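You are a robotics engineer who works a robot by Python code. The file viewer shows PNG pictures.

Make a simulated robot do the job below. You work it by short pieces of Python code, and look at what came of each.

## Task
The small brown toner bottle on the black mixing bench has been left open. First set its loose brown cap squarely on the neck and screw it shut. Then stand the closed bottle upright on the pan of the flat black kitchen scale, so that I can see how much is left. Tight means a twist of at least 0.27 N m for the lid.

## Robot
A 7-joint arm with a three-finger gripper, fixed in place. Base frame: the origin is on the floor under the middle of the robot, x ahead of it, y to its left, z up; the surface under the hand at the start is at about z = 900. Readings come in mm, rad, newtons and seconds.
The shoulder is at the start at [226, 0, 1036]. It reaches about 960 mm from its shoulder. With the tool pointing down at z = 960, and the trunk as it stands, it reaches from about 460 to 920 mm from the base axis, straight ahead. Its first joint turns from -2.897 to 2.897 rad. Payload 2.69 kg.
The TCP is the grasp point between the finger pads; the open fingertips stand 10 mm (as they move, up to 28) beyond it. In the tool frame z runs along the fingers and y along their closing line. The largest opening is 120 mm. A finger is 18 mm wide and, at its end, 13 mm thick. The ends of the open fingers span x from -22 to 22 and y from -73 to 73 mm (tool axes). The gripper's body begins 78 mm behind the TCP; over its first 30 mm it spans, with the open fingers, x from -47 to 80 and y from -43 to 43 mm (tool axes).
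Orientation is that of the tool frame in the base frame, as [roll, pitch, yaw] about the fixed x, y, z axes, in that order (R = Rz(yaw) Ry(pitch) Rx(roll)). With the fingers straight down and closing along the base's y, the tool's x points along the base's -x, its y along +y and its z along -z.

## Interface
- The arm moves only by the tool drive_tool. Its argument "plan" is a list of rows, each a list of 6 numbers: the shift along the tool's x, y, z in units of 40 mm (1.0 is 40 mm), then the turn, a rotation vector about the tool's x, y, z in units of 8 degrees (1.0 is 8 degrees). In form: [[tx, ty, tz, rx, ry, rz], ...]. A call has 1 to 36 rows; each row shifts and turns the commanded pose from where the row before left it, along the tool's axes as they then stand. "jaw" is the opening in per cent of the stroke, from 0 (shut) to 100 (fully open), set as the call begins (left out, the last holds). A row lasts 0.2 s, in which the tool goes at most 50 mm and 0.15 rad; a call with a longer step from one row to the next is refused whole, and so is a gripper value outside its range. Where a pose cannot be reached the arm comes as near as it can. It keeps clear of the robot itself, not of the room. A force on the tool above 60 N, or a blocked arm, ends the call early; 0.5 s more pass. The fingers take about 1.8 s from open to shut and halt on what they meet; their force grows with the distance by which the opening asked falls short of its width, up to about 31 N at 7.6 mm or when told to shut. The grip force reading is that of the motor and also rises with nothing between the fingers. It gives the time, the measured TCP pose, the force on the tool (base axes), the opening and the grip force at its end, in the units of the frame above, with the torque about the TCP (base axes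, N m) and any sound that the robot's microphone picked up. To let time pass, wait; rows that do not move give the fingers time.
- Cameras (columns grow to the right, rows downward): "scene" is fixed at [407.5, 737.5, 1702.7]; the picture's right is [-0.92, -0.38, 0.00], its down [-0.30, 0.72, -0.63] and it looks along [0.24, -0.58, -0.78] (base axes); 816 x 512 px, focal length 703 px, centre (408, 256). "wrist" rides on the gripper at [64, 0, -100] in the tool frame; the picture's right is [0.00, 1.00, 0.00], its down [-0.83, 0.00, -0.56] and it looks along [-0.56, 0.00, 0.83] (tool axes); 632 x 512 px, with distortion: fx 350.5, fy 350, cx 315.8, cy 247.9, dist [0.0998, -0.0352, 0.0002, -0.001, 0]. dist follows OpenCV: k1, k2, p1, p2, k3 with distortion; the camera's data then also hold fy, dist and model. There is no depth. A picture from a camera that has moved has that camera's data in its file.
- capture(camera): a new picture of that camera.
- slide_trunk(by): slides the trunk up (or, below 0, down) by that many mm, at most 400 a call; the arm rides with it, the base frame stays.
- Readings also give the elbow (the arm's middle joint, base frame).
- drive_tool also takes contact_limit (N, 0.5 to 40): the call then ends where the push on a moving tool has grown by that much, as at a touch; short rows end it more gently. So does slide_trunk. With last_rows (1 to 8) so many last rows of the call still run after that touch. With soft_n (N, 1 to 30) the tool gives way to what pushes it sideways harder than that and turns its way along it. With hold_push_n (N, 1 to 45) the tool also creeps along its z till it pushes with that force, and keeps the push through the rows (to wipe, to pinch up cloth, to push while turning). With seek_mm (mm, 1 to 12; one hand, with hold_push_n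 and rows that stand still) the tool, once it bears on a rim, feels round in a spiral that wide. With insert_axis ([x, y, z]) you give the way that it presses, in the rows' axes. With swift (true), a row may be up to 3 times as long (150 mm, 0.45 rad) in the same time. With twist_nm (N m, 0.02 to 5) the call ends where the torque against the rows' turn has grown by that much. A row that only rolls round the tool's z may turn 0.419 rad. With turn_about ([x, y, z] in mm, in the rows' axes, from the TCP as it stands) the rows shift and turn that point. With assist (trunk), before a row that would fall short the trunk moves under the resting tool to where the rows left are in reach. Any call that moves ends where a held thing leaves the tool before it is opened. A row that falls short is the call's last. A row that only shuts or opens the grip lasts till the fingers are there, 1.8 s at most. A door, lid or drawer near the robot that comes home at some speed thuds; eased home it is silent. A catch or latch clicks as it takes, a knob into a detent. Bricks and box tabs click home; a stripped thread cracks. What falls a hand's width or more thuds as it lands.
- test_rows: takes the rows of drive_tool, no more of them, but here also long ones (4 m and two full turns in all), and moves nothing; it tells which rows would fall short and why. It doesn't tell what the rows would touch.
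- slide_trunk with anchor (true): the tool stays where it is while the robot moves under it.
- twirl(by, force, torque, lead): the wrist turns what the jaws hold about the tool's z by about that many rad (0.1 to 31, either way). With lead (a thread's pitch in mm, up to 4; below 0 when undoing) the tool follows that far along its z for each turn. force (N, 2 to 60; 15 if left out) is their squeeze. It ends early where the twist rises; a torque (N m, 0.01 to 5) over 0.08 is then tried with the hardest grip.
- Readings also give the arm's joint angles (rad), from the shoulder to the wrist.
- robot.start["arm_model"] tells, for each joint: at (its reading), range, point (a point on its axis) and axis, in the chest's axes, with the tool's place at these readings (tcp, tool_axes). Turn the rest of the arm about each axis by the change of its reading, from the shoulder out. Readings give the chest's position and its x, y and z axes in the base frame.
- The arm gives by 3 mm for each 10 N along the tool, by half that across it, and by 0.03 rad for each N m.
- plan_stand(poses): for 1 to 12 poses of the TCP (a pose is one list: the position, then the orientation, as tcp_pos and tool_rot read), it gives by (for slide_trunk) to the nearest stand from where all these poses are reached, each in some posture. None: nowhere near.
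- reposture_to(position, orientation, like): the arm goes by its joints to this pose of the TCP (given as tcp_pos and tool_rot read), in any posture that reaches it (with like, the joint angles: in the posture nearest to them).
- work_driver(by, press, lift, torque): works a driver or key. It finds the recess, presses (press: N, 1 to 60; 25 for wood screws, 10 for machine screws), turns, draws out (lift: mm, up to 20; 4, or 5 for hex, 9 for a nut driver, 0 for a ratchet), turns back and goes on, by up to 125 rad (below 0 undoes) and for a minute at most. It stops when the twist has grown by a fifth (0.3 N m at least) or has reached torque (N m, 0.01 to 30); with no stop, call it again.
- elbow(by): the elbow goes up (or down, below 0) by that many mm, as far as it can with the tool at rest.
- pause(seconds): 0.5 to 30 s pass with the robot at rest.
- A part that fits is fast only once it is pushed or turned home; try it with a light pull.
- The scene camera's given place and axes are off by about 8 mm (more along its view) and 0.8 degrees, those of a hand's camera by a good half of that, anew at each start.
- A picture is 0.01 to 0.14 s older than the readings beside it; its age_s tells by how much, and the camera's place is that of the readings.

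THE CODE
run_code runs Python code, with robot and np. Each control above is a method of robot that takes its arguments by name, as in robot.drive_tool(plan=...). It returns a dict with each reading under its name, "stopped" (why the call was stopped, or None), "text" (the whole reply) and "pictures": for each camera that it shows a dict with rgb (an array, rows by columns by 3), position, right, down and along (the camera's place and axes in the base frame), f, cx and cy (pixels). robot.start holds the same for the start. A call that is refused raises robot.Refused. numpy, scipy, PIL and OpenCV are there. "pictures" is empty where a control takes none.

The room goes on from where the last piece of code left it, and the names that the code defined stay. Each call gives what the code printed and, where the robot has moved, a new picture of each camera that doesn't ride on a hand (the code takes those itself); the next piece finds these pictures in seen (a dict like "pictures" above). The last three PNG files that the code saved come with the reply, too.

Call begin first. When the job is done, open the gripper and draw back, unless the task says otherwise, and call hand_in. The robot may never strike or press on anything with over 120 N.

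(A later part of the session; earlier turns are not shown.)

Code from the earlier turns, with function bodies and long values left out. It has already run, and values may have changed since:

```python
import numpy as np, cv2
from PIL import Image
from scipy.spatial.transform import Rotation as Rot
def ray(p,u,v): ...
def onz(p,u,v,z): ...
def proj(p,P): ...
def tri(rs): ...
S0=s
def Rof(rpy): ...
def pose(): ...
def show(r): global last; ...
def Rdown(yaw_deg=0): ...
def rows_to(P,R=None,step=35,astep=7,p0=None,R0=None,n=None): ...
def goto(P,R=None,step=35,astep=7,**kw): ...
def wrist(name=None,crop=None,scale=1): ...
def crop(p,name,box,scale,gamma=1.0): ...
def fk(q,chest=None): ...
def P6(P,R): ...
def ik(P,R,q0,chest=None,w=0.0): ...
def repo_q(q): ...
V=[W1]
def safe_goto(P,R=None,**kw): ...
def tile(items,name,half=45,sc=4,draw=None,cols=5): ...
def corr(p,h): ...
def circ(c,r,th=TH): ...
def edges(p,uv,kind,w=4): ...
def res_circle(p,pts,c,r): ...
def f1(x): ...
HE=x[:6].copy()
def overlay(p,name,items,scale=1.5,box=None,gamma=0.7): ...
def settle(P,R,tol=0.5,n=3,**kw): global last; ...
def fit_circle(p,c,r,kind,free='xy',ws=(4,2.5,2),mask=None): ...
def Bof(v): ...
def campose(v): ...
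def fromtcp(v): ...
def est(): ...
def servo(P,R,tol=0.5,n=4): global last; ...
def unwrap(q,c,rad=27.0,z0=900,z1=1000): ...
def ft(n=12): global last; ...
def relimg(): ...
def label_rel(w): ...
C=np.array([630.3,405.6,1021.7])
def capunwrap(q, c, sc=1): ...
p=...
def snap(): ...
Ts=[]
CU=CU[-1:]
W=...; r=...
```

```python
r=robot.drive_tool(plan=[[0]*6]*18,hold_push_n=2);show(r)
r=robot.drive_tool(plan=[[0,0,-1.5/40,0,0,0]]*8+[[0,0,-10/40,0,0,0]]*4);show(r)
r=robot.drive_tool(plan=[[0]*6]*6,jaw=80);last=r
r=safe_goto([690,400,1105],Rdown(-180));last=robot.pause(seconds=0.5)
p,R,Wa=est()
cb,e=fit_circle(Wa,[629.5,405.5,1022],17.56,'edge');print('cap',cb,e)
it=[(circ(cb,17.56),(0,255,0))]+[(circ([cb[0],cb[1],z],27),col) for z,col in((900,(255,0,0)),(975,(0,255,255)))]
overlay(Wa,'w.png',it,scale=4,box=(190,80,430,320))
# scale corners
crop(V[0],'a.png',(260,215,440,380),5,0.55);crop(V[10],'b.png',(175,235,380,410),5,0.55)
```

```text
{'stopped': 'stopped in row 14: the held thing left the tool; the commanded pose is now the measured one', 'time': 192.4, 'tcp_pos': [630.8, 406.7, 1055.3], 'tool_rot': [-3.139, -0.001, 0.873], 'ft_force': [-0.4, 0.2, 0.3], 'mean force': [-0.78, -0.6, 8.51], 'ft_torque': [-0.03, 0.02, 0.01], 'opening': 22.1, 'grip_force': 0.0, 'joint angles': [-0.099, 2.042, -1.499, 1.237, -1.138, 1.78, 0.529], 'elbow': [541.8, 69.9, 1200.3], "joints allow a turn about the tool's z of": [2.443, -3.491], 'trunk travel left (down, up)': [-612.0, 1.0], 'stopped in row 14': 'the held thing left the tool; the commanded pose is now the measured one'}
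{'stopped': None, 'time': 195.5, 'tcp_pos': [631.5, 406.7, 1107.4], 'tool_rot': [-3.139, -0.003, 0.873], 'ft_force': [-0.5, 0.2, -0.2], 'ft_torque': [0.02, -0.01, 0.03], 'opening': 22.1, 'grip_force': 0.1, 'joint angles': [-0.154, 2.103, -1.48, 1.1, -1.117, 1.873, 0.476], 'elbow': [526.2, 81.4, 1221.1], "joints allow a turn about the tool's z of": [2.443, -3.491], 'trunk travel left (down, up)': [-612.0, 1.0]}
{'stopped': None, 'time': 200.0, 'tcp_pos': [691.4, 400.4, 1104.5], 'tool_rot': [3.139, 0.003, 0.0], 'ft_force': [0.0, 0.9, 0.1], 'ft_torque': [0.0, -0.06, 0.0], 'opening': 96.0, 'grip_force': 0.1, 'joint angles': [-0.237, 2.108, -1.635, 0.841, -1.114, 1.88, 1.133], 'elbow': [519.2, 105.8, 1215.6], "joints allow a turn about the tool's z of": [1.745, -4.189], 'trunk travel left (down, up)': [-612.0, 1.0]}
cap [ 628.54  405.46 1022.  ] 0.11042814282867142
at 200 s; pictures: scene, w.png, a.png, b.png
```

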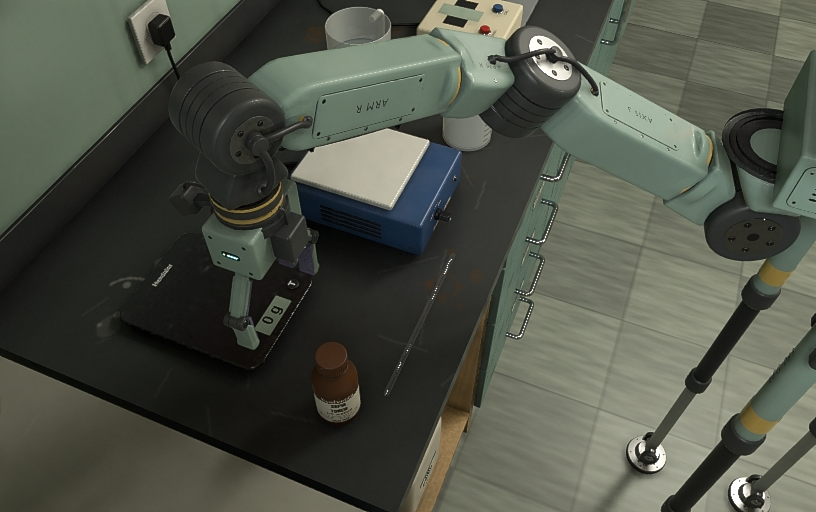

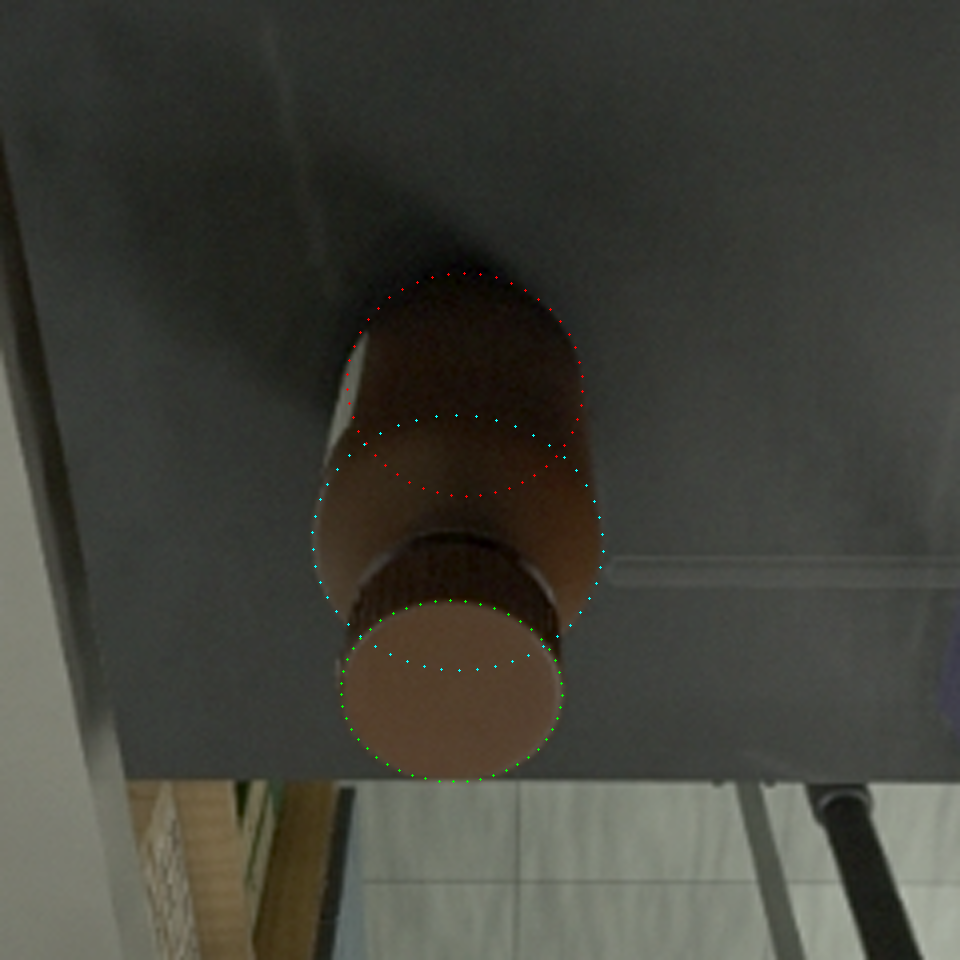

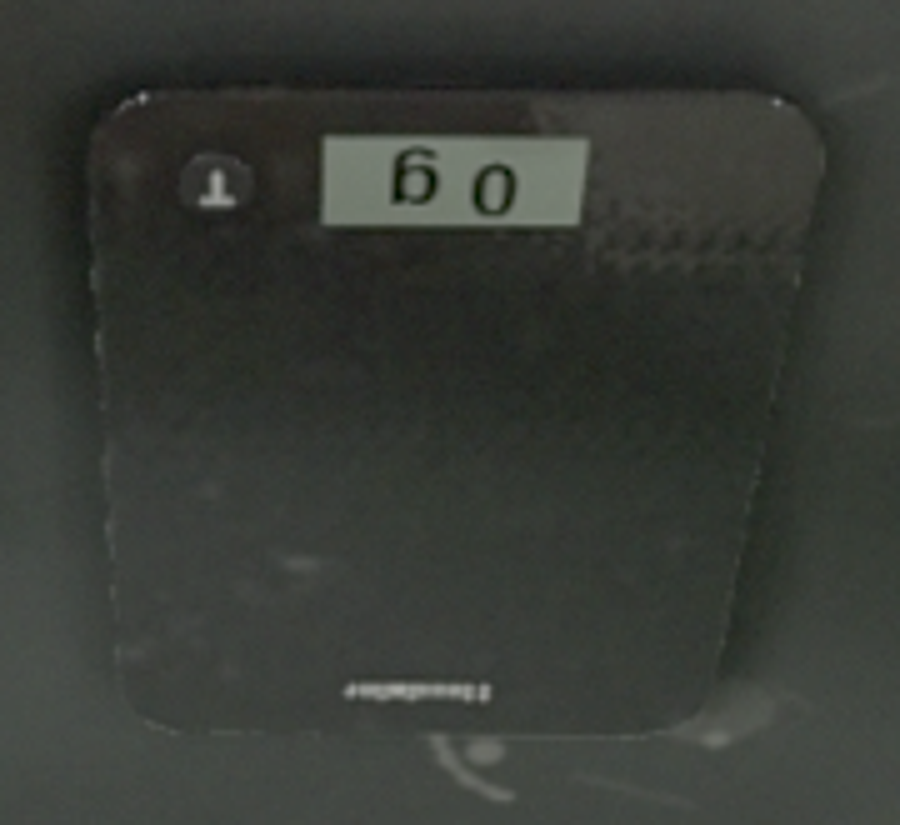

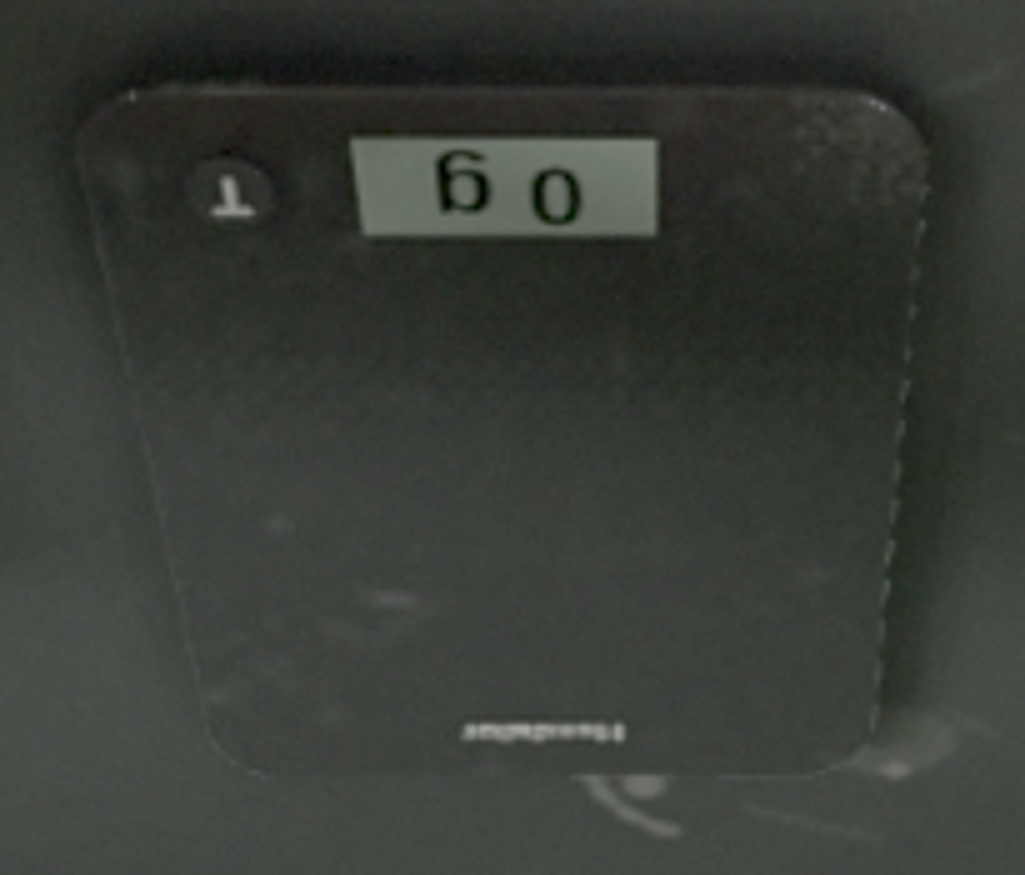

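```python
def cp(box,sc,u,v): return (box[0]+(u+.5)/sc-.5,box[1]+(v+.5)/sc-.5)
A=lambda u,v:ray(corr(V[0],HE),*cp((260,215),5,u,v));B=lambda u,v:ray(corr(V[10],HE),*cp((175,235),5,u,v))
C4=lambda u,v:ray(corr(V[4],HE),(u+.5)/1.5-.5,(v+.5)/1.5-.5)
print('disp corner',tri([A(322,135),B(350,138),C4(799,137)]),tri([A(322,225),B(364,236),C4(851,97)]))
print('T',tri([A(217,190),B(230,197),C4(851,157)]))
zt=916
for v,box,pts in ((V[0],(260,215),[(450,92),(420,735),(103,420),(772,420),(418,690),(450,226)]),(V[10],(175,235),[(500,92),(540,773),(145,430),(903,430),(545,732),(510,236)])):
    print([onz(corr(v,HE),*cp(box,5,*uv),zt).round(0).tolist() for uv in pts])
def Rtilt(az,tilt,camup=True):
    a,t=np.radians([az,tilt]);u=np.array([np.cos(a),np.sin(a),0])
    z=u*np.sin(t)-np.array([0,0,1])*np.cos(t);x=u*np.cos(t)+np.array([0,0,1])*np.sin(t)
    if not camup:x=-x
    return np.stack([x,np.cross(z,x),z],1)
qc=np.array(last['joint angles'])
for P,az in (([628.5,405.5,955],40),([628.5,405.5,1020],40),([850,322,1020],28),([850,322,972],28)):
    for q2 in (2.12,):
        q,e=ik(np.array(P),Rtilt(az,45),np.r_[0.2,q2,-1.6,1.7,-1.0,1.0,1.0],w=0.002);pts=fk(q)[2]
        print(P,q,round(e,4),'elbow',pts[3],'wrist',pts[5])
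```

```text
disp corner (array([753.42, 294.31, 911.94]), [np.float64(0.5152486376147992), np.float64(0.5520458344449707), np.float64(0.2678772185069143)]) (array([777.03, 294.92, 914.18]), [np.float64(0.2664689887933315), np.float64(0.3958108222192725), np.float64(0.14353276151211017)])
T (array([765.38, 270.05, 916.39]), [np.float64(0.5324652656428798), np.float64(0.6921514223966851), np.float64(0.23745496573224326)])
[[739.0, 323.0, 916.0], [958.0, 327.0, 916.0], [837.0, 241.0, 916.0], [836.0, 410.0, 916.0], [939.0, 326.0, 916.0], [776.0, 325.0, 916.0]]
[[739.0, 325.0, 916.0], [956.0, 323.0, 916.0], [831.0, 242.0, 916.0], [831.0, 409.0, 916.0], [939.0, 325.0, 916.0], [775.0, 325.0, 916.0]]
[628.5, 405.5, 955] [ 0.27  2.15 -1.65  2.11 -1.94  0.96  1.45] 0.0 elbow [ 528.11  -45.87 1228.61] wrist [ 500.93  298.49 1121.4 ]
[628.5, 405.5, 1020] [ 0.32  2.16 -1.48  2.05 -1.77  1.04  1.3 ] 0.0 elbow [ 519.45  -58.99 1238.11] wrist [ 500.92  298.5  1186.4 ]
[850, 322, 1020] [ 0.33  2.16 -1.78  1.58 -1.58  0.82  0.93] 0.0 elbow [ 523.47  -67.14 1229.61] wrist [ 702.94  243.89 1186.39]
[850, 322, 972] [ 0.31  2.15 -1.87  1.63 -1.68  0.74  1.04] 0.0 elbow [ 529.86  -62.76 1221.05] wrist [ 702.95  243.88 1138.39]
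at 200 s; pictures: none, as the robot has not moved
```

```python
G=np.array([628.8,405.5,948.]);Rg=Rtilt(40,45);Tg=G-7*Rg[:,2];pre=Tg-110*Rg[:,2]
r=safe_goto([pre[0]+10,pre[1],1130],Rg,step=20,astep=4,jaw=78)
if r is not None and not r['stopped']:
    r=safe_goto(pre,Rg,step=15)
    last=robot.pause(seconds=0.5)
    p,R,W=est();print(p-pre)
    it=[(circ([G[0],G[1],1022],17.56),(0,255,0))]+[(circ([G[0],G[1],z],27),col) for z,col in((900,(255,0,0)),(975,(0,255,255)))]
    overlay(W,'w.png',it,scale=1.5)
```

```text
{'stopped': None, 'time': 203.9, 'tcp_pos': [574.3, 352.0, 1130.7], 'tool_rot': [3.137, -0.788, 0.696], 'ft_force': [-0.5, 0.0, 0.6], 'ft_torque': [-0.03, -0.01, 0.02], 'opening': 94.1, 'grip_force': 0.1, 'joint angles': [0.335, 1.927, -0.986, 2.094, -1.693, 1.559, 1.159], 'elbow': [545.6, -82.9, 1175.8], "joints allow a turn about the tool's z of": [1.92, -4.014], 'trunk travel left (down, up)': [-612.0, 1.0]}
{'stopped': None, 'time': 205.7, 'tcp_pos': [565.7, 352.7, 1029.9], 'tool_rot': [3.138, -0.788, 0.702], 'ft_force': [0.0, -0.6, -0.5], 'ft_torque': [0.0, 0.02, -0.01], 'opening': 94.1, 'grip_force': 0.1, 'joint angles': [0.358, 1.829, -1.173, 2.29, -1.873, 1.471, 1.304], 'elbow': [560.1, -91.4, 1141.0], "joints allow a turn about the tool's z of": [1.92, -4.363], 'trunk travel left (down, up)': [-612.0, 1.0]}
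[-0.76  0.81 -0.97]
at 206 s; pictures: scene, w.png
```

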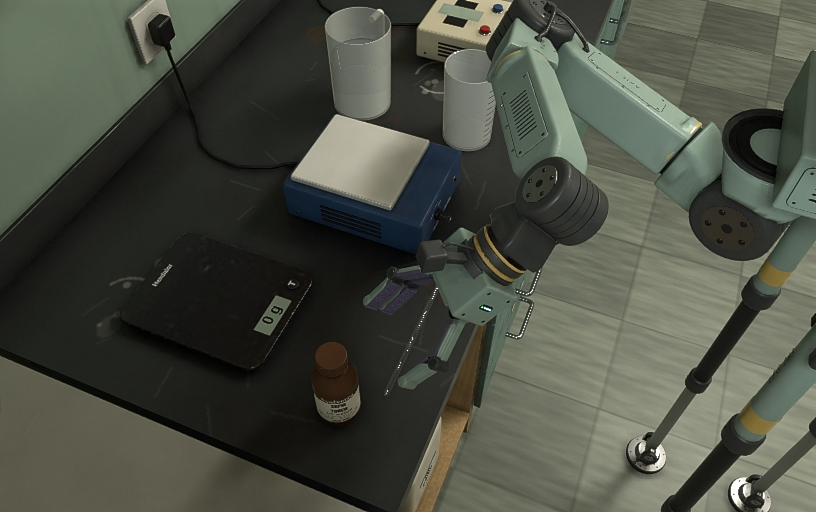

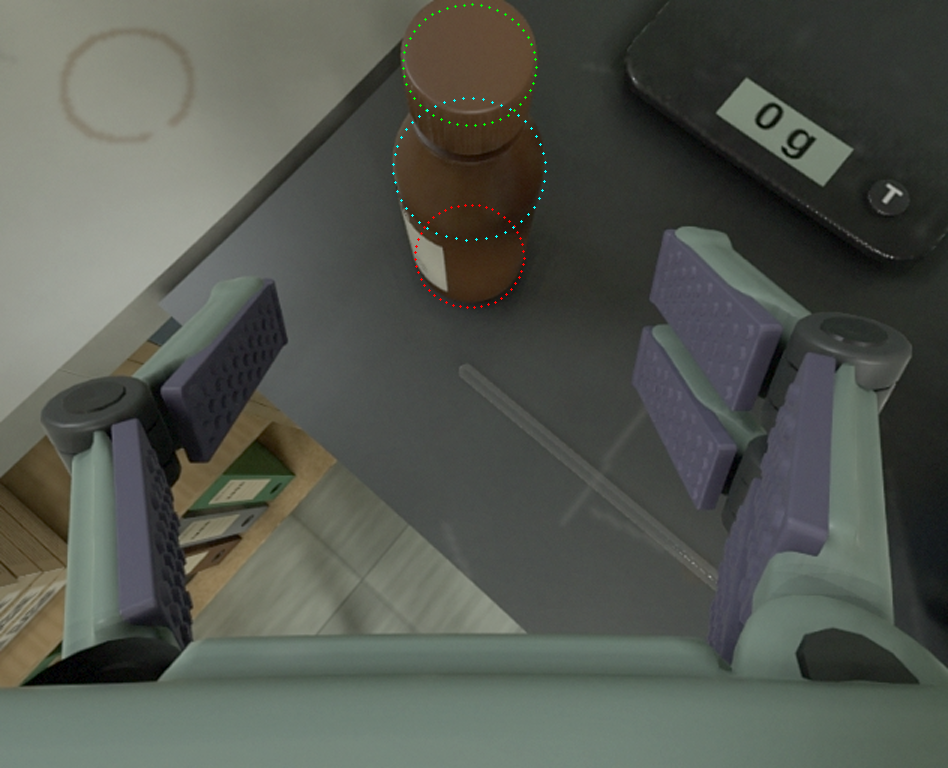

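```python
show(robot.elbow(by=80))
r=safe_goto(Tg-50*Rg[:,2],Rg,step=10,contact_limit=4)
if r and not r['stopped']:
    show(robot.elbow(by=50))
    p,R,W=est()
    r=robot.drive_tool(plan=rows_to(Tg,Rg,step=5,p0=p,R0=R)+[[0]*6]*2,contact_limit=4);show(r)
    p,R,W=est();print(p-Tg)
    overlay(W,'w.png',it,scale=1.5)
```

```text
{'stopped': None, 'time': 207.1, 'tcp_pos': [565.8, 352.6, 1030.1], 'tool_rot': [3.137, -0.787, 0.702], 'ft_force': [0.1, -0.4, -1.0], 'ft_torque': [0.01, -0.01, 0.01], 'opening': 94.1, 'grip_force': 0.1, 'joint angles': [0.442, 2.039, -1.243, 2.288, -1.782, 1.258, 1.361], 'elbow': [528.8, -107.1, 1209.9], 'trunk travel left (down, up)': [-612.0, 1.0]}
{'stopped': None, 'time': 209.9, 'tcp_pos': [595.7, 380.5, 987.4], 'tool_rot': [-3.135, -0.784, 0.696], 'ft_force': [-0.1, 0.1, 0.9], 'ft_torque': [0.04, 0.01, -0.05], 'opening': 94.1, 'grip_force': 0.1, 'joint angles': [0.33, 1.876, -1.358, 2.213, -1.953, 1.302, 1.326], 'elbow': [560.4, -78.2, 1149.8], "joints allow a turn about the tool's z of": [2.094, -4.363], 'trunk travel left (down, up)': [-612.0, 1.0]}
{'stopped': None, 'time': 210.8, 'tcp_pos': [597.9, 380.9, 987.1], 'tool_rot': [-3.138, -0.785, 0.699], 'ft_force': [-0.1, 0.0, -0.8], 'ft_torque': [-0.01, 0.0, -0.01], 'opening': 94.1, 'grip_force': 0.0, 'joint angles': [0.351, 1.977, -1.405, 2.211, -1.916, 1.206, 1.365], 'elbow': [543.9, -78.0, 1182.4], 'trunk travel left (down, up)': [-612.0, 1.0]}
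{'stopped': None, 'time': 214.1, 'tcp_pos': [625.1, 402.3, 953.0], 'tool_rot': [-3.137, -0.781, 0.697], 'ft_force': [0.4, 0.3, -0.1], 'mean force': [-0.24, -0.22, -0.7], 'ft_torque': [0.02, -0.02, -0.02], 'opening': 94.1, 'grip_force': 0.0, 'joint angles': [0.279, 1.873, -1.492, 2.135, -2.032, 1.206, 1.335], 'elbow': [567.1, -60.2, 1142.3], "joints allow a turn about the tool's z of": [2.443, -4.363], 'trunk travel left (down, up)': [-612.0, 1.0]}
[-0.92 -0.52  0.04]
at 214 s; pictures: scene, w.png
```

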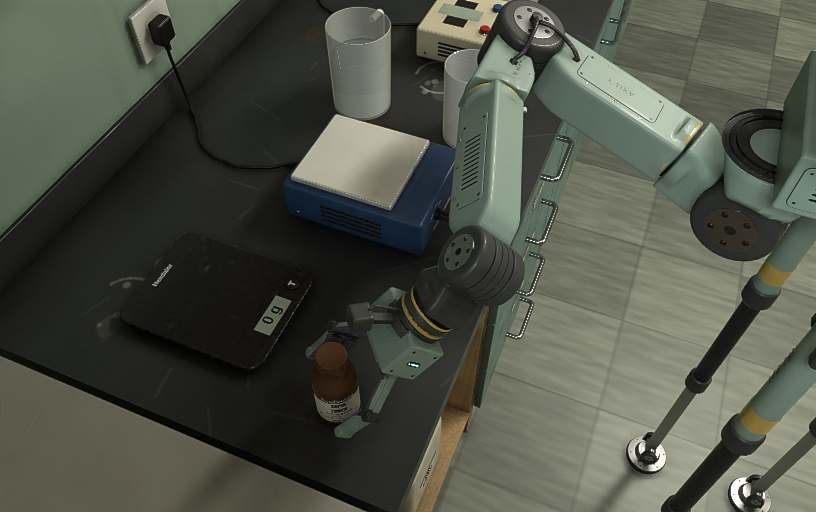

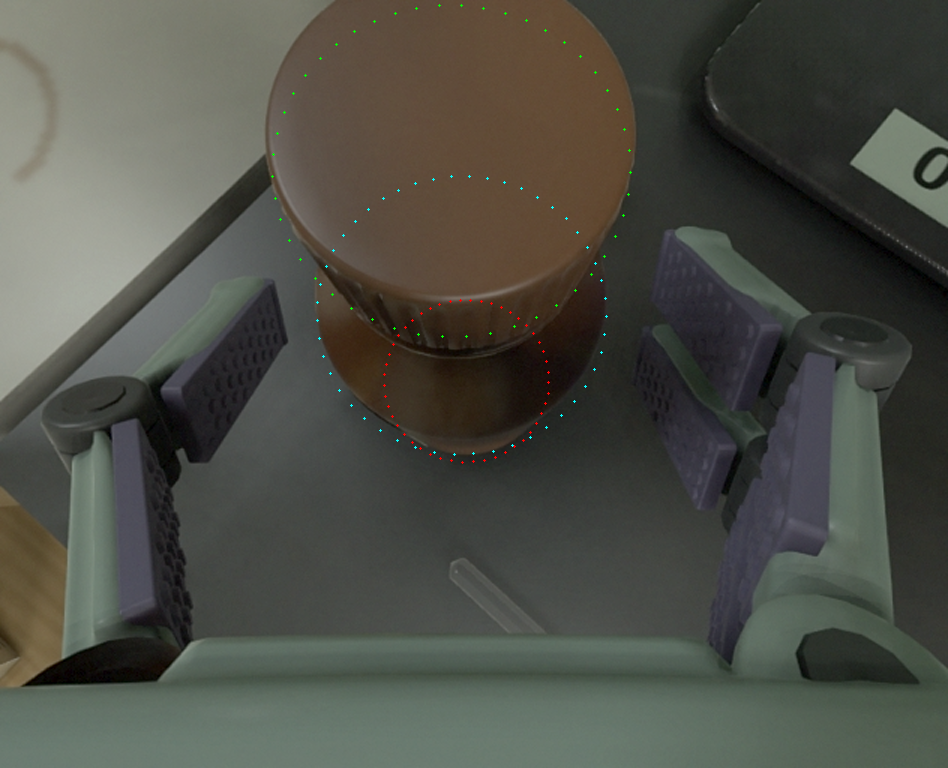

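```python
r=robot.drive_tool(plan=[[0,-0.6/40,2/40,0,0,0]]+[[0]*6]*5,jaw=52);show(r)
r=robot.drive_tool(plan=[[0]*6]*6,jaw=0);show(r)
pg,Rgr,W=est();overlay(W,'w.png',[],scale=1.2)
if 49<r['opening']<57:
    r=safe_goto(pg+[0,0,15],Rgr,step=4)
    r=safe_goto(pg+[0,0,70],Rgr,step=10)
    show(robot.elbow(by=50))
    show(robot.pause(seconds=1))
    p,R,W=est();overlay(W,'w2.png',[],scale=1.2)
```

```text
{'stopped': None, 'time': 215.4, 'tcp_pos': [625.0, 402.1, 951.9], 'tool_rot': [-3.137, -0.781, 0.697], 'ft_force': [-0.1, -0.8, 0.1], 'mean force': [0.07, 0.09, 0.13], 'ft_torque': [-0.01, 0.02, 0.01], 'opening': 61.9, 'grip_force': 0.1, 'joint angles': [0.276, 1.871, -1.494, 2.131, -2.033, 1.206, 1.335], 'elbow': [565.7, -58.4, 1145.5], "joints allow a turn about the tool's z of": [2.443, -4.363], 'trunk travel left (down, up)': [-612.0, 1.0]}
{'stopped': None, 'time': 217.4, 'tcp_pos': [625.5, 402.2, 952.0], 'tool_rot': [-3.139, -0.781, 0.698], 'ft_force': [1.0, 0.0, 1.8], 'mean force': [0.43, 0.28, 0.1], 'ft_torque': [0.02, -0.01, 0.0], 'opening': 53.1, 'grip_force': 30.3, 'joint angles': [0.276, 1.873, -1.496, 2.129, -2.033, 1.206, 1.333], 'elbow': [565.0, -57.8, 1142.2], "joints allow a turn about the tool's z of": [2.443, -4.363], 'trunk travel left (down, up)': [-612.0, 1.0]}
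{'stopped': None, 'time': 218.6, 'tcp_pos': [624.9, 403.1, 966.2], 'tool_rot': [-3.139, -0.779, 0.697], 'ft_force': [0.4, 0.4, -2.2], 'ft_torque': [0.03, 0.0, -0.02], 'opening': 53.1, 'grip_force': 29.9, 'joint angles': [0.278, 1.888, -1.466, 2.115, -1.997, 1.215, 1.312], 'elbow': [562.2, -59.8, 1148.7], "joints allow a turn about the tool's z of": [2.443, -4.363], 'trunk travel left (down, up)': [-612.0, 1.0]}
{'stopped': None, 'time': 220.7, 'tcp_pos': [624.3, 402.6, 1022.7], 'tool_rot': [-3.138, -0.788, 0.701], 'ft_force': [0.1, 0.1, -2.1], 'ft_torque': [-0.02, 0.02, 0.02], 'opening': 53.1, 'grip_force': 29.8, 'joint angles': [0.278, 1.883, -1.323, 2.068, -1.908, 1.312, 1.218], 'elbow': [562.3, -58.8, 1156.5], "joints allow a turn about the tool's z of": [2.269, -4.189], 'trunk travel left (down, up)': [-612.0, 1.0]}
{'stopped': None, 'time': 221.9, 'tcp_pos': [624.4, 402.6, 1022.3], 'tool_rot': [-3.14, -0.789, 0.699], 'ft_force': [0.2, 0.3, -1.8], 'ft_torque': [-0.03, -0.05, 0.01], 'opening': 53.1, 'grip_force': 30.0, 'joint angles': [0.312, 2.046, -1.408, 2.066, -1.826, 1.155, 1.269], 'elbow': [539.9, -61.6, 1208.3], 'trunk travel left (down, up)': [-612.0, 1.0]}
{'stopped': None, 'time': 223.2, 'tcp_pos': [624.4, 402.7, 1022.2], 'tool_rot': [-3.14, -0.787, 0.7], 'ft_force': [0.3, -0.4, -2.3], 'mean force': [-0.12, 0.35, -2.57], 'ft_torque': [-0.01, 0.01, -0.01], 'opening': 53.1, 'grip_force': 29.9, 'joint angles': [0.312, 2.044, -1.407, 2.066, -1.826, 1.157, 1.269], 'elbow': [539.8, -66.7, 1203.9], 'trunk travel left (down, up)': [-612.0, 1.0]}
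at 223 s; pictures: scene, w.png, w2.png
```

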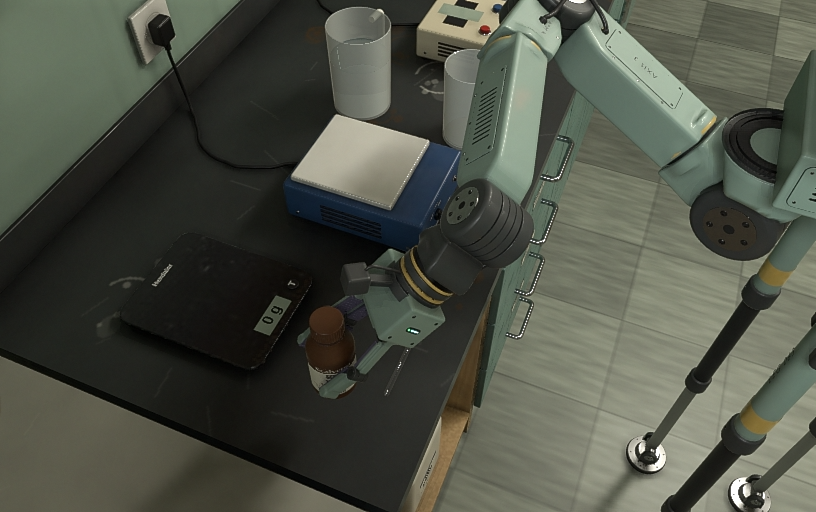

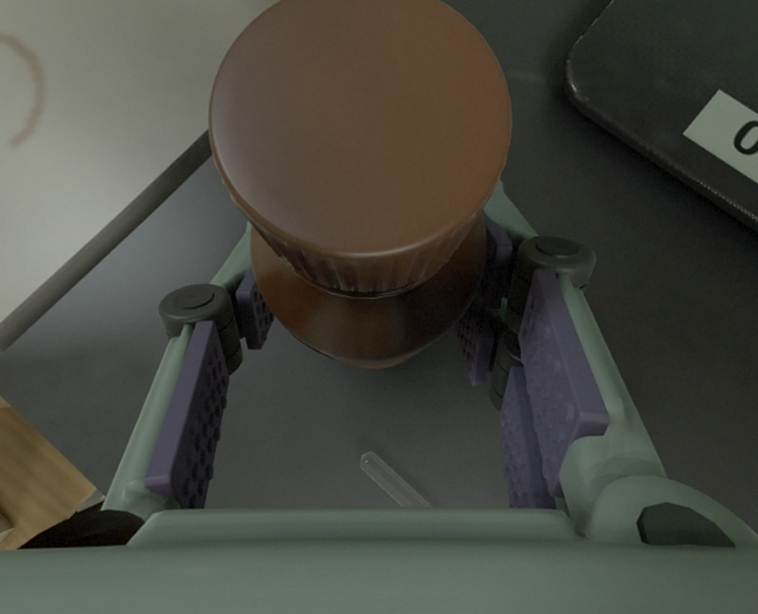

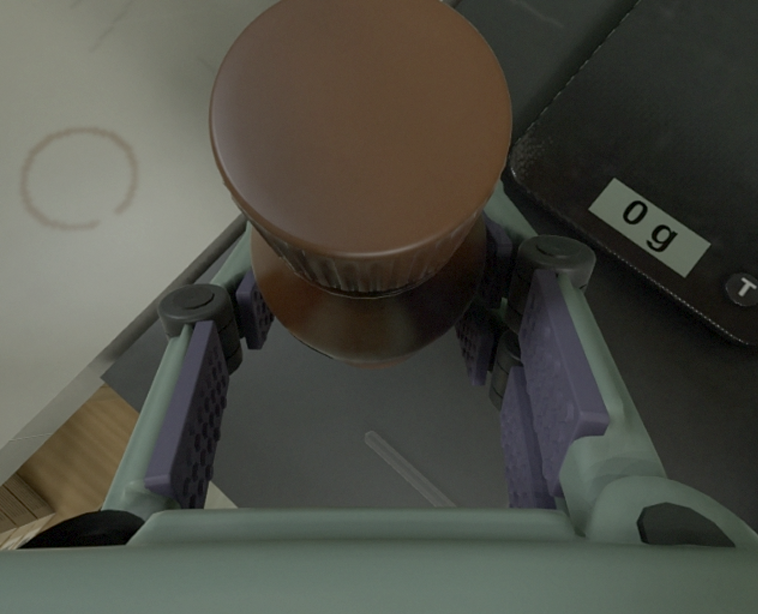

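```python
Rp=Rot.from_euler('z',-16,degrees=True).as_matrix()@Rgr
offb=Rgr.T@(np.array([629.3,406.3,900])-pg)   # bottle base in the tool frame
Tp=np.array([860,325,916.])-Rp@offb;print(Tp,offb)
r=safe_goto([Tp[0],Tp[1],1020],Rp,step=12)
if r and not r['stopped']:
    show(robot.elbow(by=60))
    r=safe_goto([Tp[0],Tp[1],985],Rp,step=6,contact_limit=3)
    show(robot.pause(seconds=0.6))
p,R,W=est();print(p+R@offb,Rot.from_matrix(R@Rp.T).as_rotvec()*1000);overlay(W,'w.png',[],scale=1.2)
```

```text
[854.98 322.82 968.  ] [-32.72   0.16  40.78]
{'stopped': None, 'time': 227.8, 'tcp_pos': [856.4, 322.7, 1019.2], 'tool_rot': [3.139, -0.779, 0.423], 'ft_force': [0.3, 0.0, -2.1], 'ft_torque': [-0.01, 0.0, -0.01], 'opening': 53.1, 'grip_force': 30.5, 'joint angles': [0.316, 1.847, -1.457, 1.55, -1.901, 1.18, 0.932], 'elbow': [564.4, -77.0, 1137.4], "joints allow a turn about the tool's z of": [2.618, -4.014], 'trunk travel left (down, up)': [-612.0, 1.0]}
{'stopped': None, 'time': 228.9, 'tcp_pos': [855.9, 322.8, 1019.2], 'tool_rot': [3.14, -0.78, 0.425], 'ft_force': [0.7, 0.5, -2.6], 'ft_torque': [0.04, 0.02, 0.0], 'opening': 53.1, 'grip_force': 29.6, 'joint angles': [0.321, 2.03, -1.642, 1.552, -1.738, 1.002, 0.984], 'elbow': [543.0, -71.6, 1194.1], 'trunk travel left (down, up)': [-612.0, 1.0]}
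{'stopped': None, 'time': 231.4, 'tcp_pos': [854.1, 323.3, 985.1], 'tool_rot': [-3.133, -0.779, 0.416], 'ft_force': [0.0, 0.7, -2.0], 'ft_torque': [0.03, 0.01, -0.02], 'opening': 53.1, 'grip_force': 29.9, 'joint angles': [0.328, 1.904, -1.593, 1.59, -1.874, 1.052, 1.016], 'elbow': [559.2, -76.0, 1149.5], "joints allow a turn about the tool's z of": [2.618, -4.014], 'trunk travel left (down, up)': [-612.0, 1.0]}
{'stopped': None, 'time': 232.2, 'tcp_pos': [854.3, 323.3, 985.5], 'tool_rot': [-3.134, -0.777, 0.417], 'ft_force': [-0.6, -0.6, -2.6], 'mean force': [0.2, -0.17, -2.49], 'ft_torque': [0.04, 0.02, 0.0], 'opening': 53.1, 'grip_force': 30.3, 'joint angles': [0.328, 1.904, -1.592, 1.588, -1.874, 1.052, 1.014], 'elbow': [559.2, -76.0, 1149.5], 'trunk travel left (down, up)': [-612.0, 1.0]}
[859.25 326.35 933.64] [1.6  4.77 0.38]
at 232 s; pictures: scene, w.png
```

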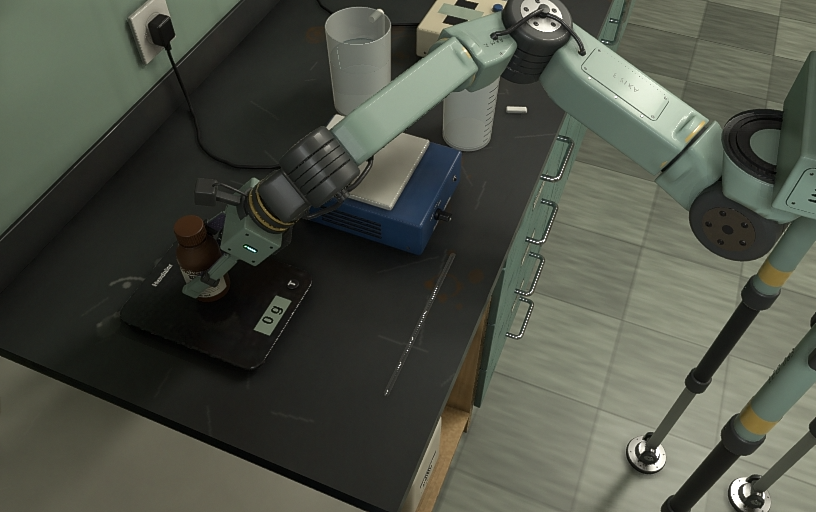

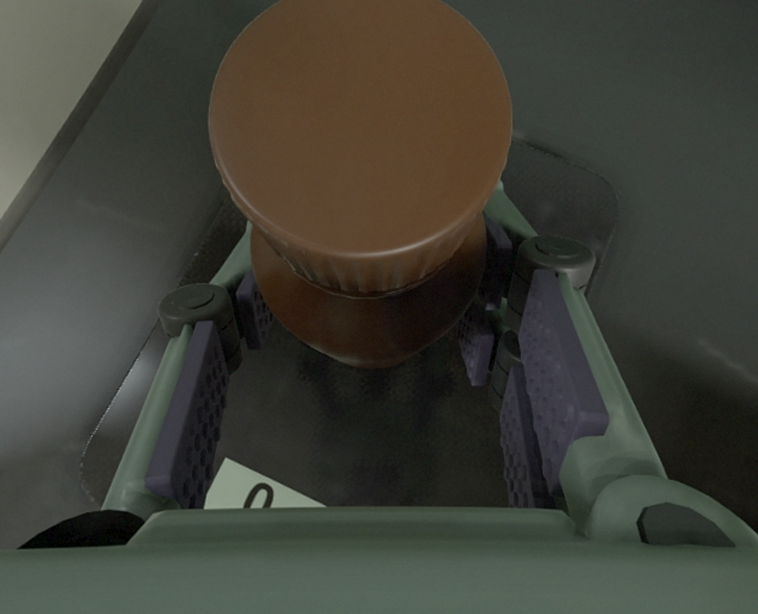

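```python
show(robot.elbow(by=50))
p,R,W=est()
r=robot.drive_tool(plan=rows_to([p[0],p[1],959],Rp,step=0.8,p0=p,R0=R),contact_limit=3);show(r)
show(robot.pause(seconds=1))
p,R,W=est();print(p+R@offb);overlay(W,'w.png',[],scale=1.2)
crop(robot.capture(camera='scene')['pictures']['scene'],'s.png',(110,190,330,380),4,0.7)
```

```text
{'stopped': None, 'time': 233.2, 'tcp_pos': [853.0, 323.9, 986.5], 'tool_rot': [-3.134, -0.777, 0.417], 'ft_force': [-0.6, -0.4, -2.2], 'ft_torque': [-0.01, 0.0, -0.03], 'opening': 53.1, 'grip_force': 30.0, 'joint angles': [0.307, 2.072, -1.772, 1.592, -1.738, 0.883, 1.068], 'elbow': [541.6, -61.3, 1202.2], 'trunk travel left (down, up)': [-612.0, 1.0]}
{'stopped': "stopped in row 23: the force on the tool changed by as much as was asked; the commanded pose now lies on the row's line, as far along as the tool got", 'time': 239.2, 'tcp_pos': [855.0, 324.4, 970.4], 'tool_rot': [-3.137, -0.788, 0.418], 'ft_force': [0.2, 0.1, -0.4], 'ft_torque': [-0.06, 0.03, 0.0], 'opening': 53.1, 'grip_force': 29.8, 'joint angles': [0.325, 1.906, -1.635, 1.602, -1.899, 1.014, 1.051], 'elbow': [557.7, -80.0, 1151.2], "joints allow a turn about the tool's z of": [2.618, -4.014], 'trunk travel left (down, up)': [-612.0, 1.0], 'stopped in row 23': "the force on the tool changed by as much as was asked; the commanded pose now lies on the row's line, as far along as the tool got"}
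{'stopped': None, 'time': 240.2, 'tcp_pos': [854.9, 324.4, 970.4], 'tool_rot': [-3.137, -0.788, 0.418], 'ft_force': [-1.3, -0.1, 1.1], 'mean force': [0.34, 0.07, 0.19], 'ft_torque': [-0.05, 0.04, -0.01], 'opening': 53.1, 'grip_force': 29.9, 'joint angles': [0.325, 1.906, -1.635, 1.602, -1.899, 1.014, 1.051], 'elbow': [557.7, -80.0, 1151.2], 'trunk travel left (down, up)': [-612.0, 1.0]}
[859.94 327.3  918.07]
at 240 s; pictures: scene, w.png, s.png
```

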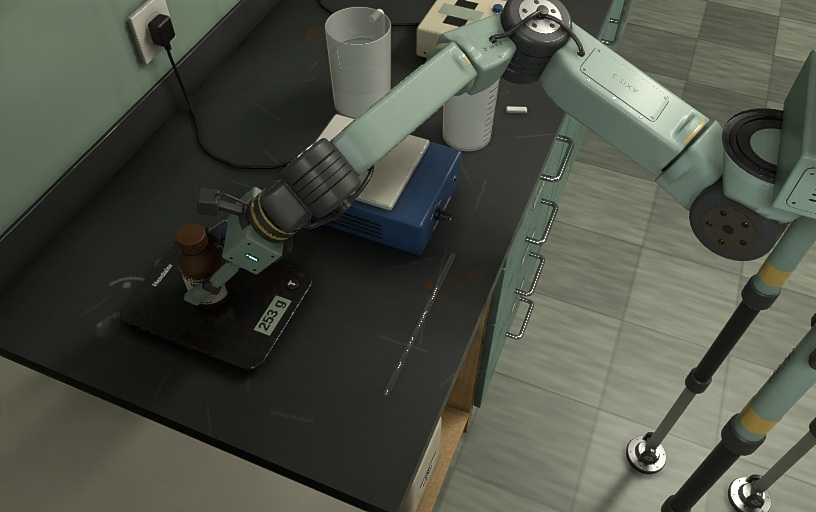

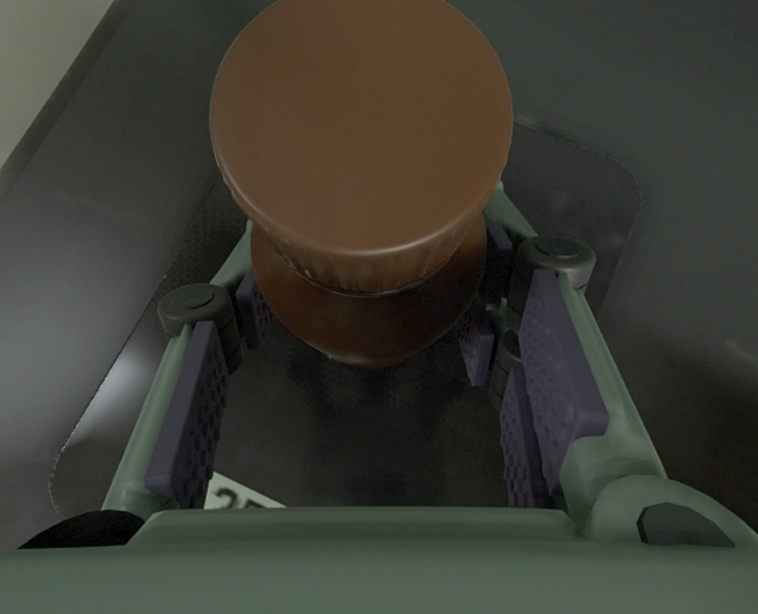

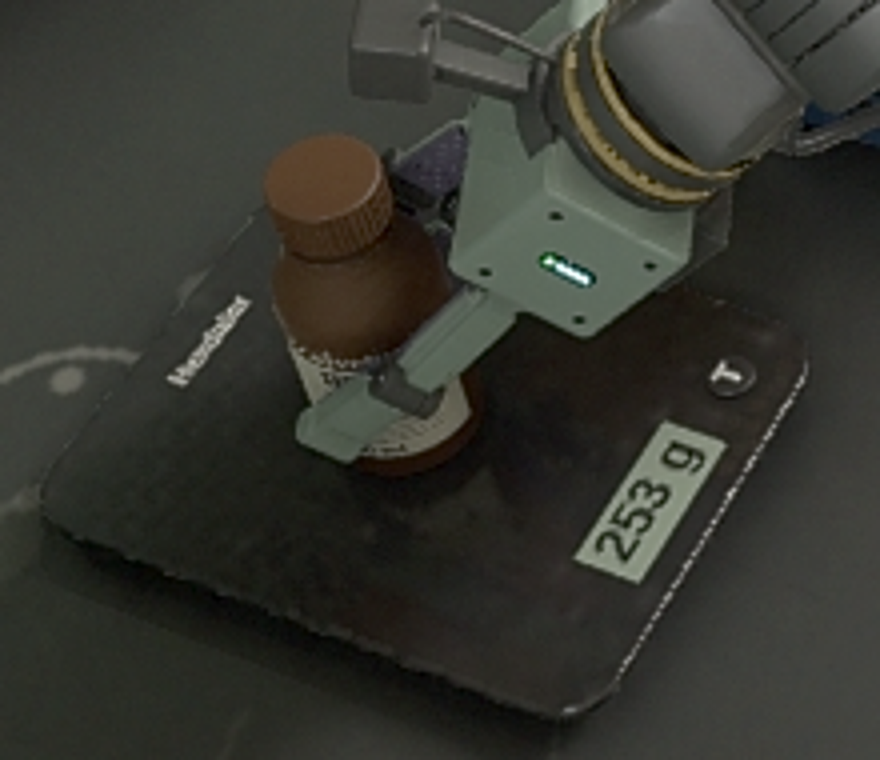

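```python
r=robot.drive_tool(plan=[[0]*6]*6,jaw=55);show(r)
r=robot.drive_tool(plan=[[0]*6]*5,jaw=80);last=r
r=robot.drive_tool(plan=[[0,0,-8/40,0,0,0]]*14,contact_limit=4);show(r)
if not r['stopped']:
    show(robot.elbow(by=50))
    p,R=pose()
    r=safe_goto([700,300,1130],R,step=15,jaw=100)
show(robot.pause(seconds=3))
p,R,W=est();overlay(W,'w.png',[],scale=1.5)
sc=robot.capture(camera='scene')['pictures']['scene']
crop(sc,'s.png',(110,190,330,380),4,0.7)
d=np.abs(sc['rgb'].astype(int)-S0['rgb'].astype(int)).max(2)
Image.fromarray(np.clip(d*4,0,255).astype(np.uint8)).save('d.png')
```

```text
{'stopped': None, 'time': 241.8, 'tcp_pos': [854.9, 324.4, 970.4], 'tool_rot': [-3.137, -0.788, 0.418], 'ft_force': [0.3, -0.8, -0.3], 'mean force': [0.08, 0.0, 0.06], 'ft_torque': [0.03, 0.01, 0.01], 'opening': 65.5, 'grip_force': 0.0, 'joint angles': [0.325, 1.906, -1.635, 1.602, -1.899, 1.014, 1.051], 'elbow': [557.7, -80.0, 1151.2], "joints allow a turn about the tool's z of": [2.618, -4.014], 'trunk travel left (down, up)': [-612.0, 1.0]}
{'stopped': None, 'time': 248.3, 'tcp_pos': [783.6, 291.3, 1049.6], 'tool_rot': [-3.137, -0.788, 0.417], 'ft_force': [-0.2, 0.6, -0.1], 'ft_torque': [-0.03, 0.01, 0.01], 'opening': 95.8, 'grip_force': 0.0, 'joint angles': [0.475, 1.904, -1.351, 1.822, -1.859, 1.258, 1.058], 'elbow': [543.5, -125.2, 1159.8], "joints allow a turn about the tool's z of": [2.618, -4.014], 'trunk travel left (down, up)': [-612.0, 1.0]}
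{'stopped': None, 'time': 249.2, 'tcp_pos': [783.9, 291.7, 1050.0], 'tool_rot': [-3.136, -0.788, 0.418], 'ft_force': [-0.7, -0.3, 0.4], 'ft_torque': [0.0, -0.03, -0.01], 'opening': 95.8, 'grip_force': 0.1, 'joint angles': [0.499, 2.049, -1.452, 1.82, -1.759, 1.119, 1.093], 'elbow': [524.6, -120.4, 1204.1], 'trunk travel left (down, up)': [-612.0, 1.0]}
{'stopped': None, 'time': 251.3, 'tcp_pos': [700.2, 300.3, 1128.9], 'tool_rot': [-3.138, -0.788, 0.418], 'ft_force': [-0.3, 0.8, 0.3], 'ft_torque': [0.02, 0.03, 0.0], 'opening': 119.7, 'grip_force': 0.0, 'joint angles': [0.426, 1.918, -1.093, 1.906, -1.792, 1.548, 1.119], 'elbow': [540.7, -109.9, 1172.6], "joints allow a turn about the tool's z of": [2.094, -4.014], 'trunk travel left (down, up)': [-612.0, 1.0]}
{'stopped': None, 'time': 254.3, 'tcp_pos': [700.2, 300.3, 1128.9], 'tool_rot': [-3.136, -0.788, 0.419], 'ft_force': [0.6, 0.4, -0.2], 'mean force': [0.17, -0.11, -0.06], 'ft_torque': [0.03, -0.01, -0.01], 'opening': 119.7, 'grip_force': 0.1, 'joint angles': [0.426, 1.918, -1.093, 1.906, -1.792, 1.546, 1.117], 'elbow': [540.7, -109.9, 1172.6], 'trunk travel left (down, up)': [-612.0, 1.0]}
at 254 s; pictures: scene, w.png, s.png, d.png
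```

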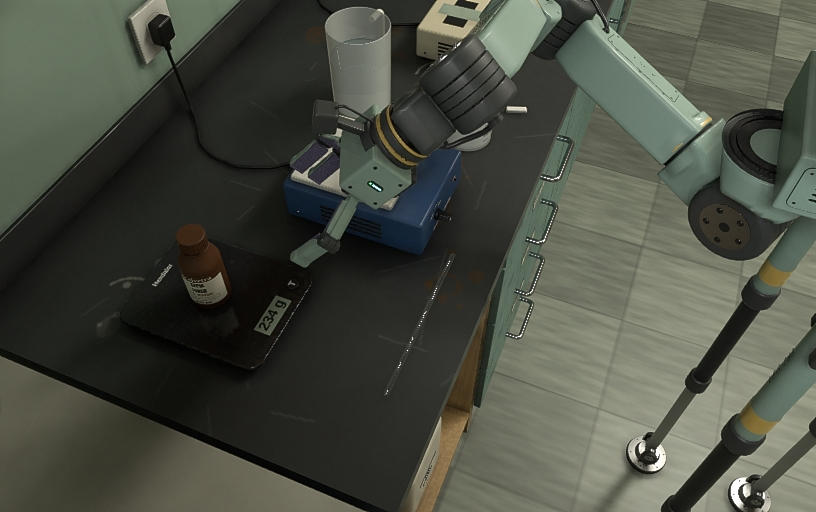

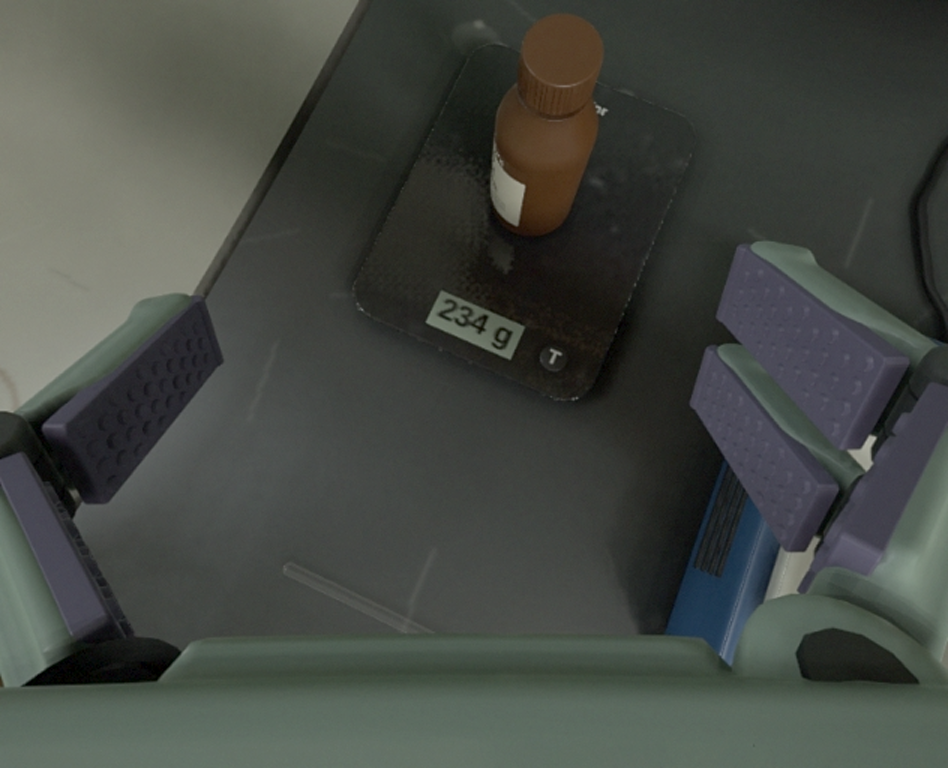

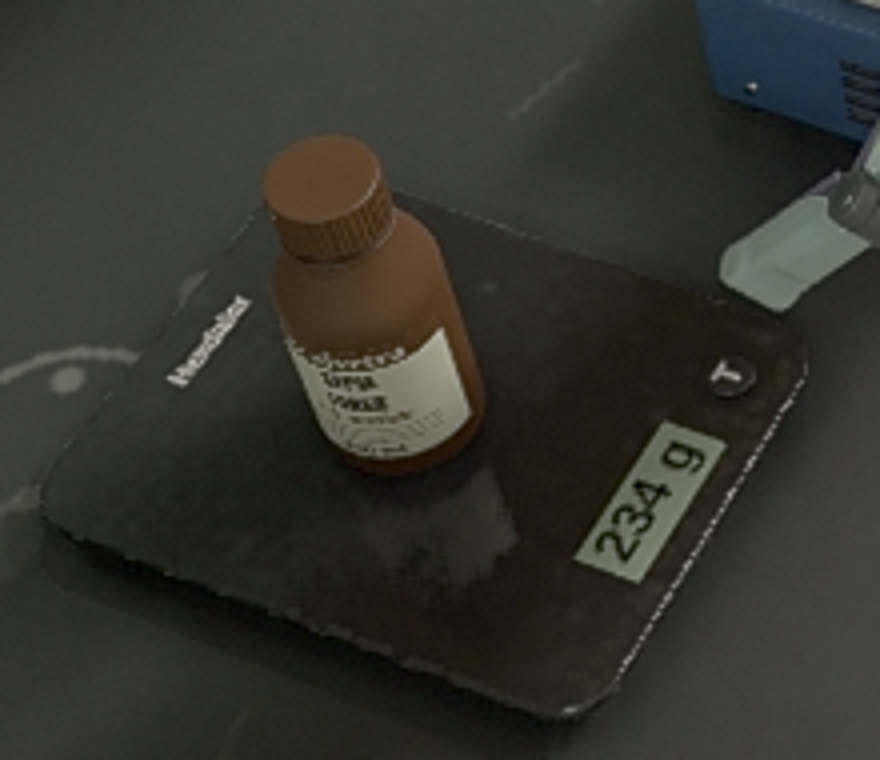

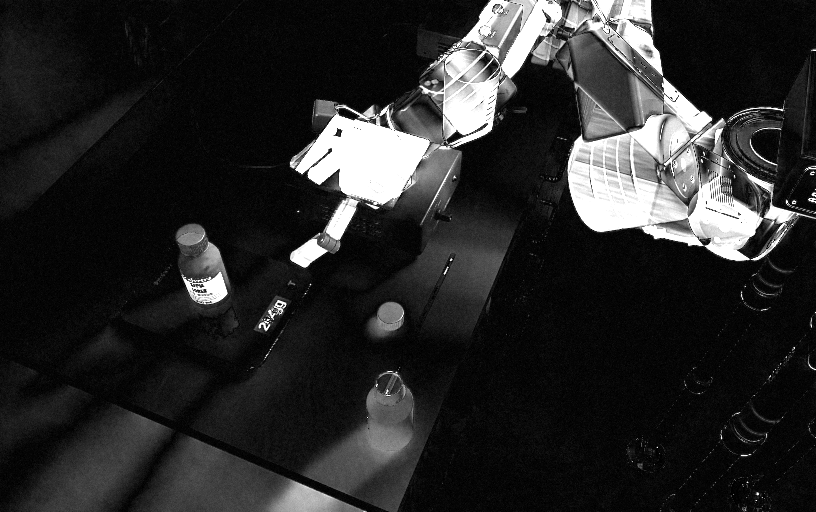

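Request:
hand_in()

```text
Handed in.
```

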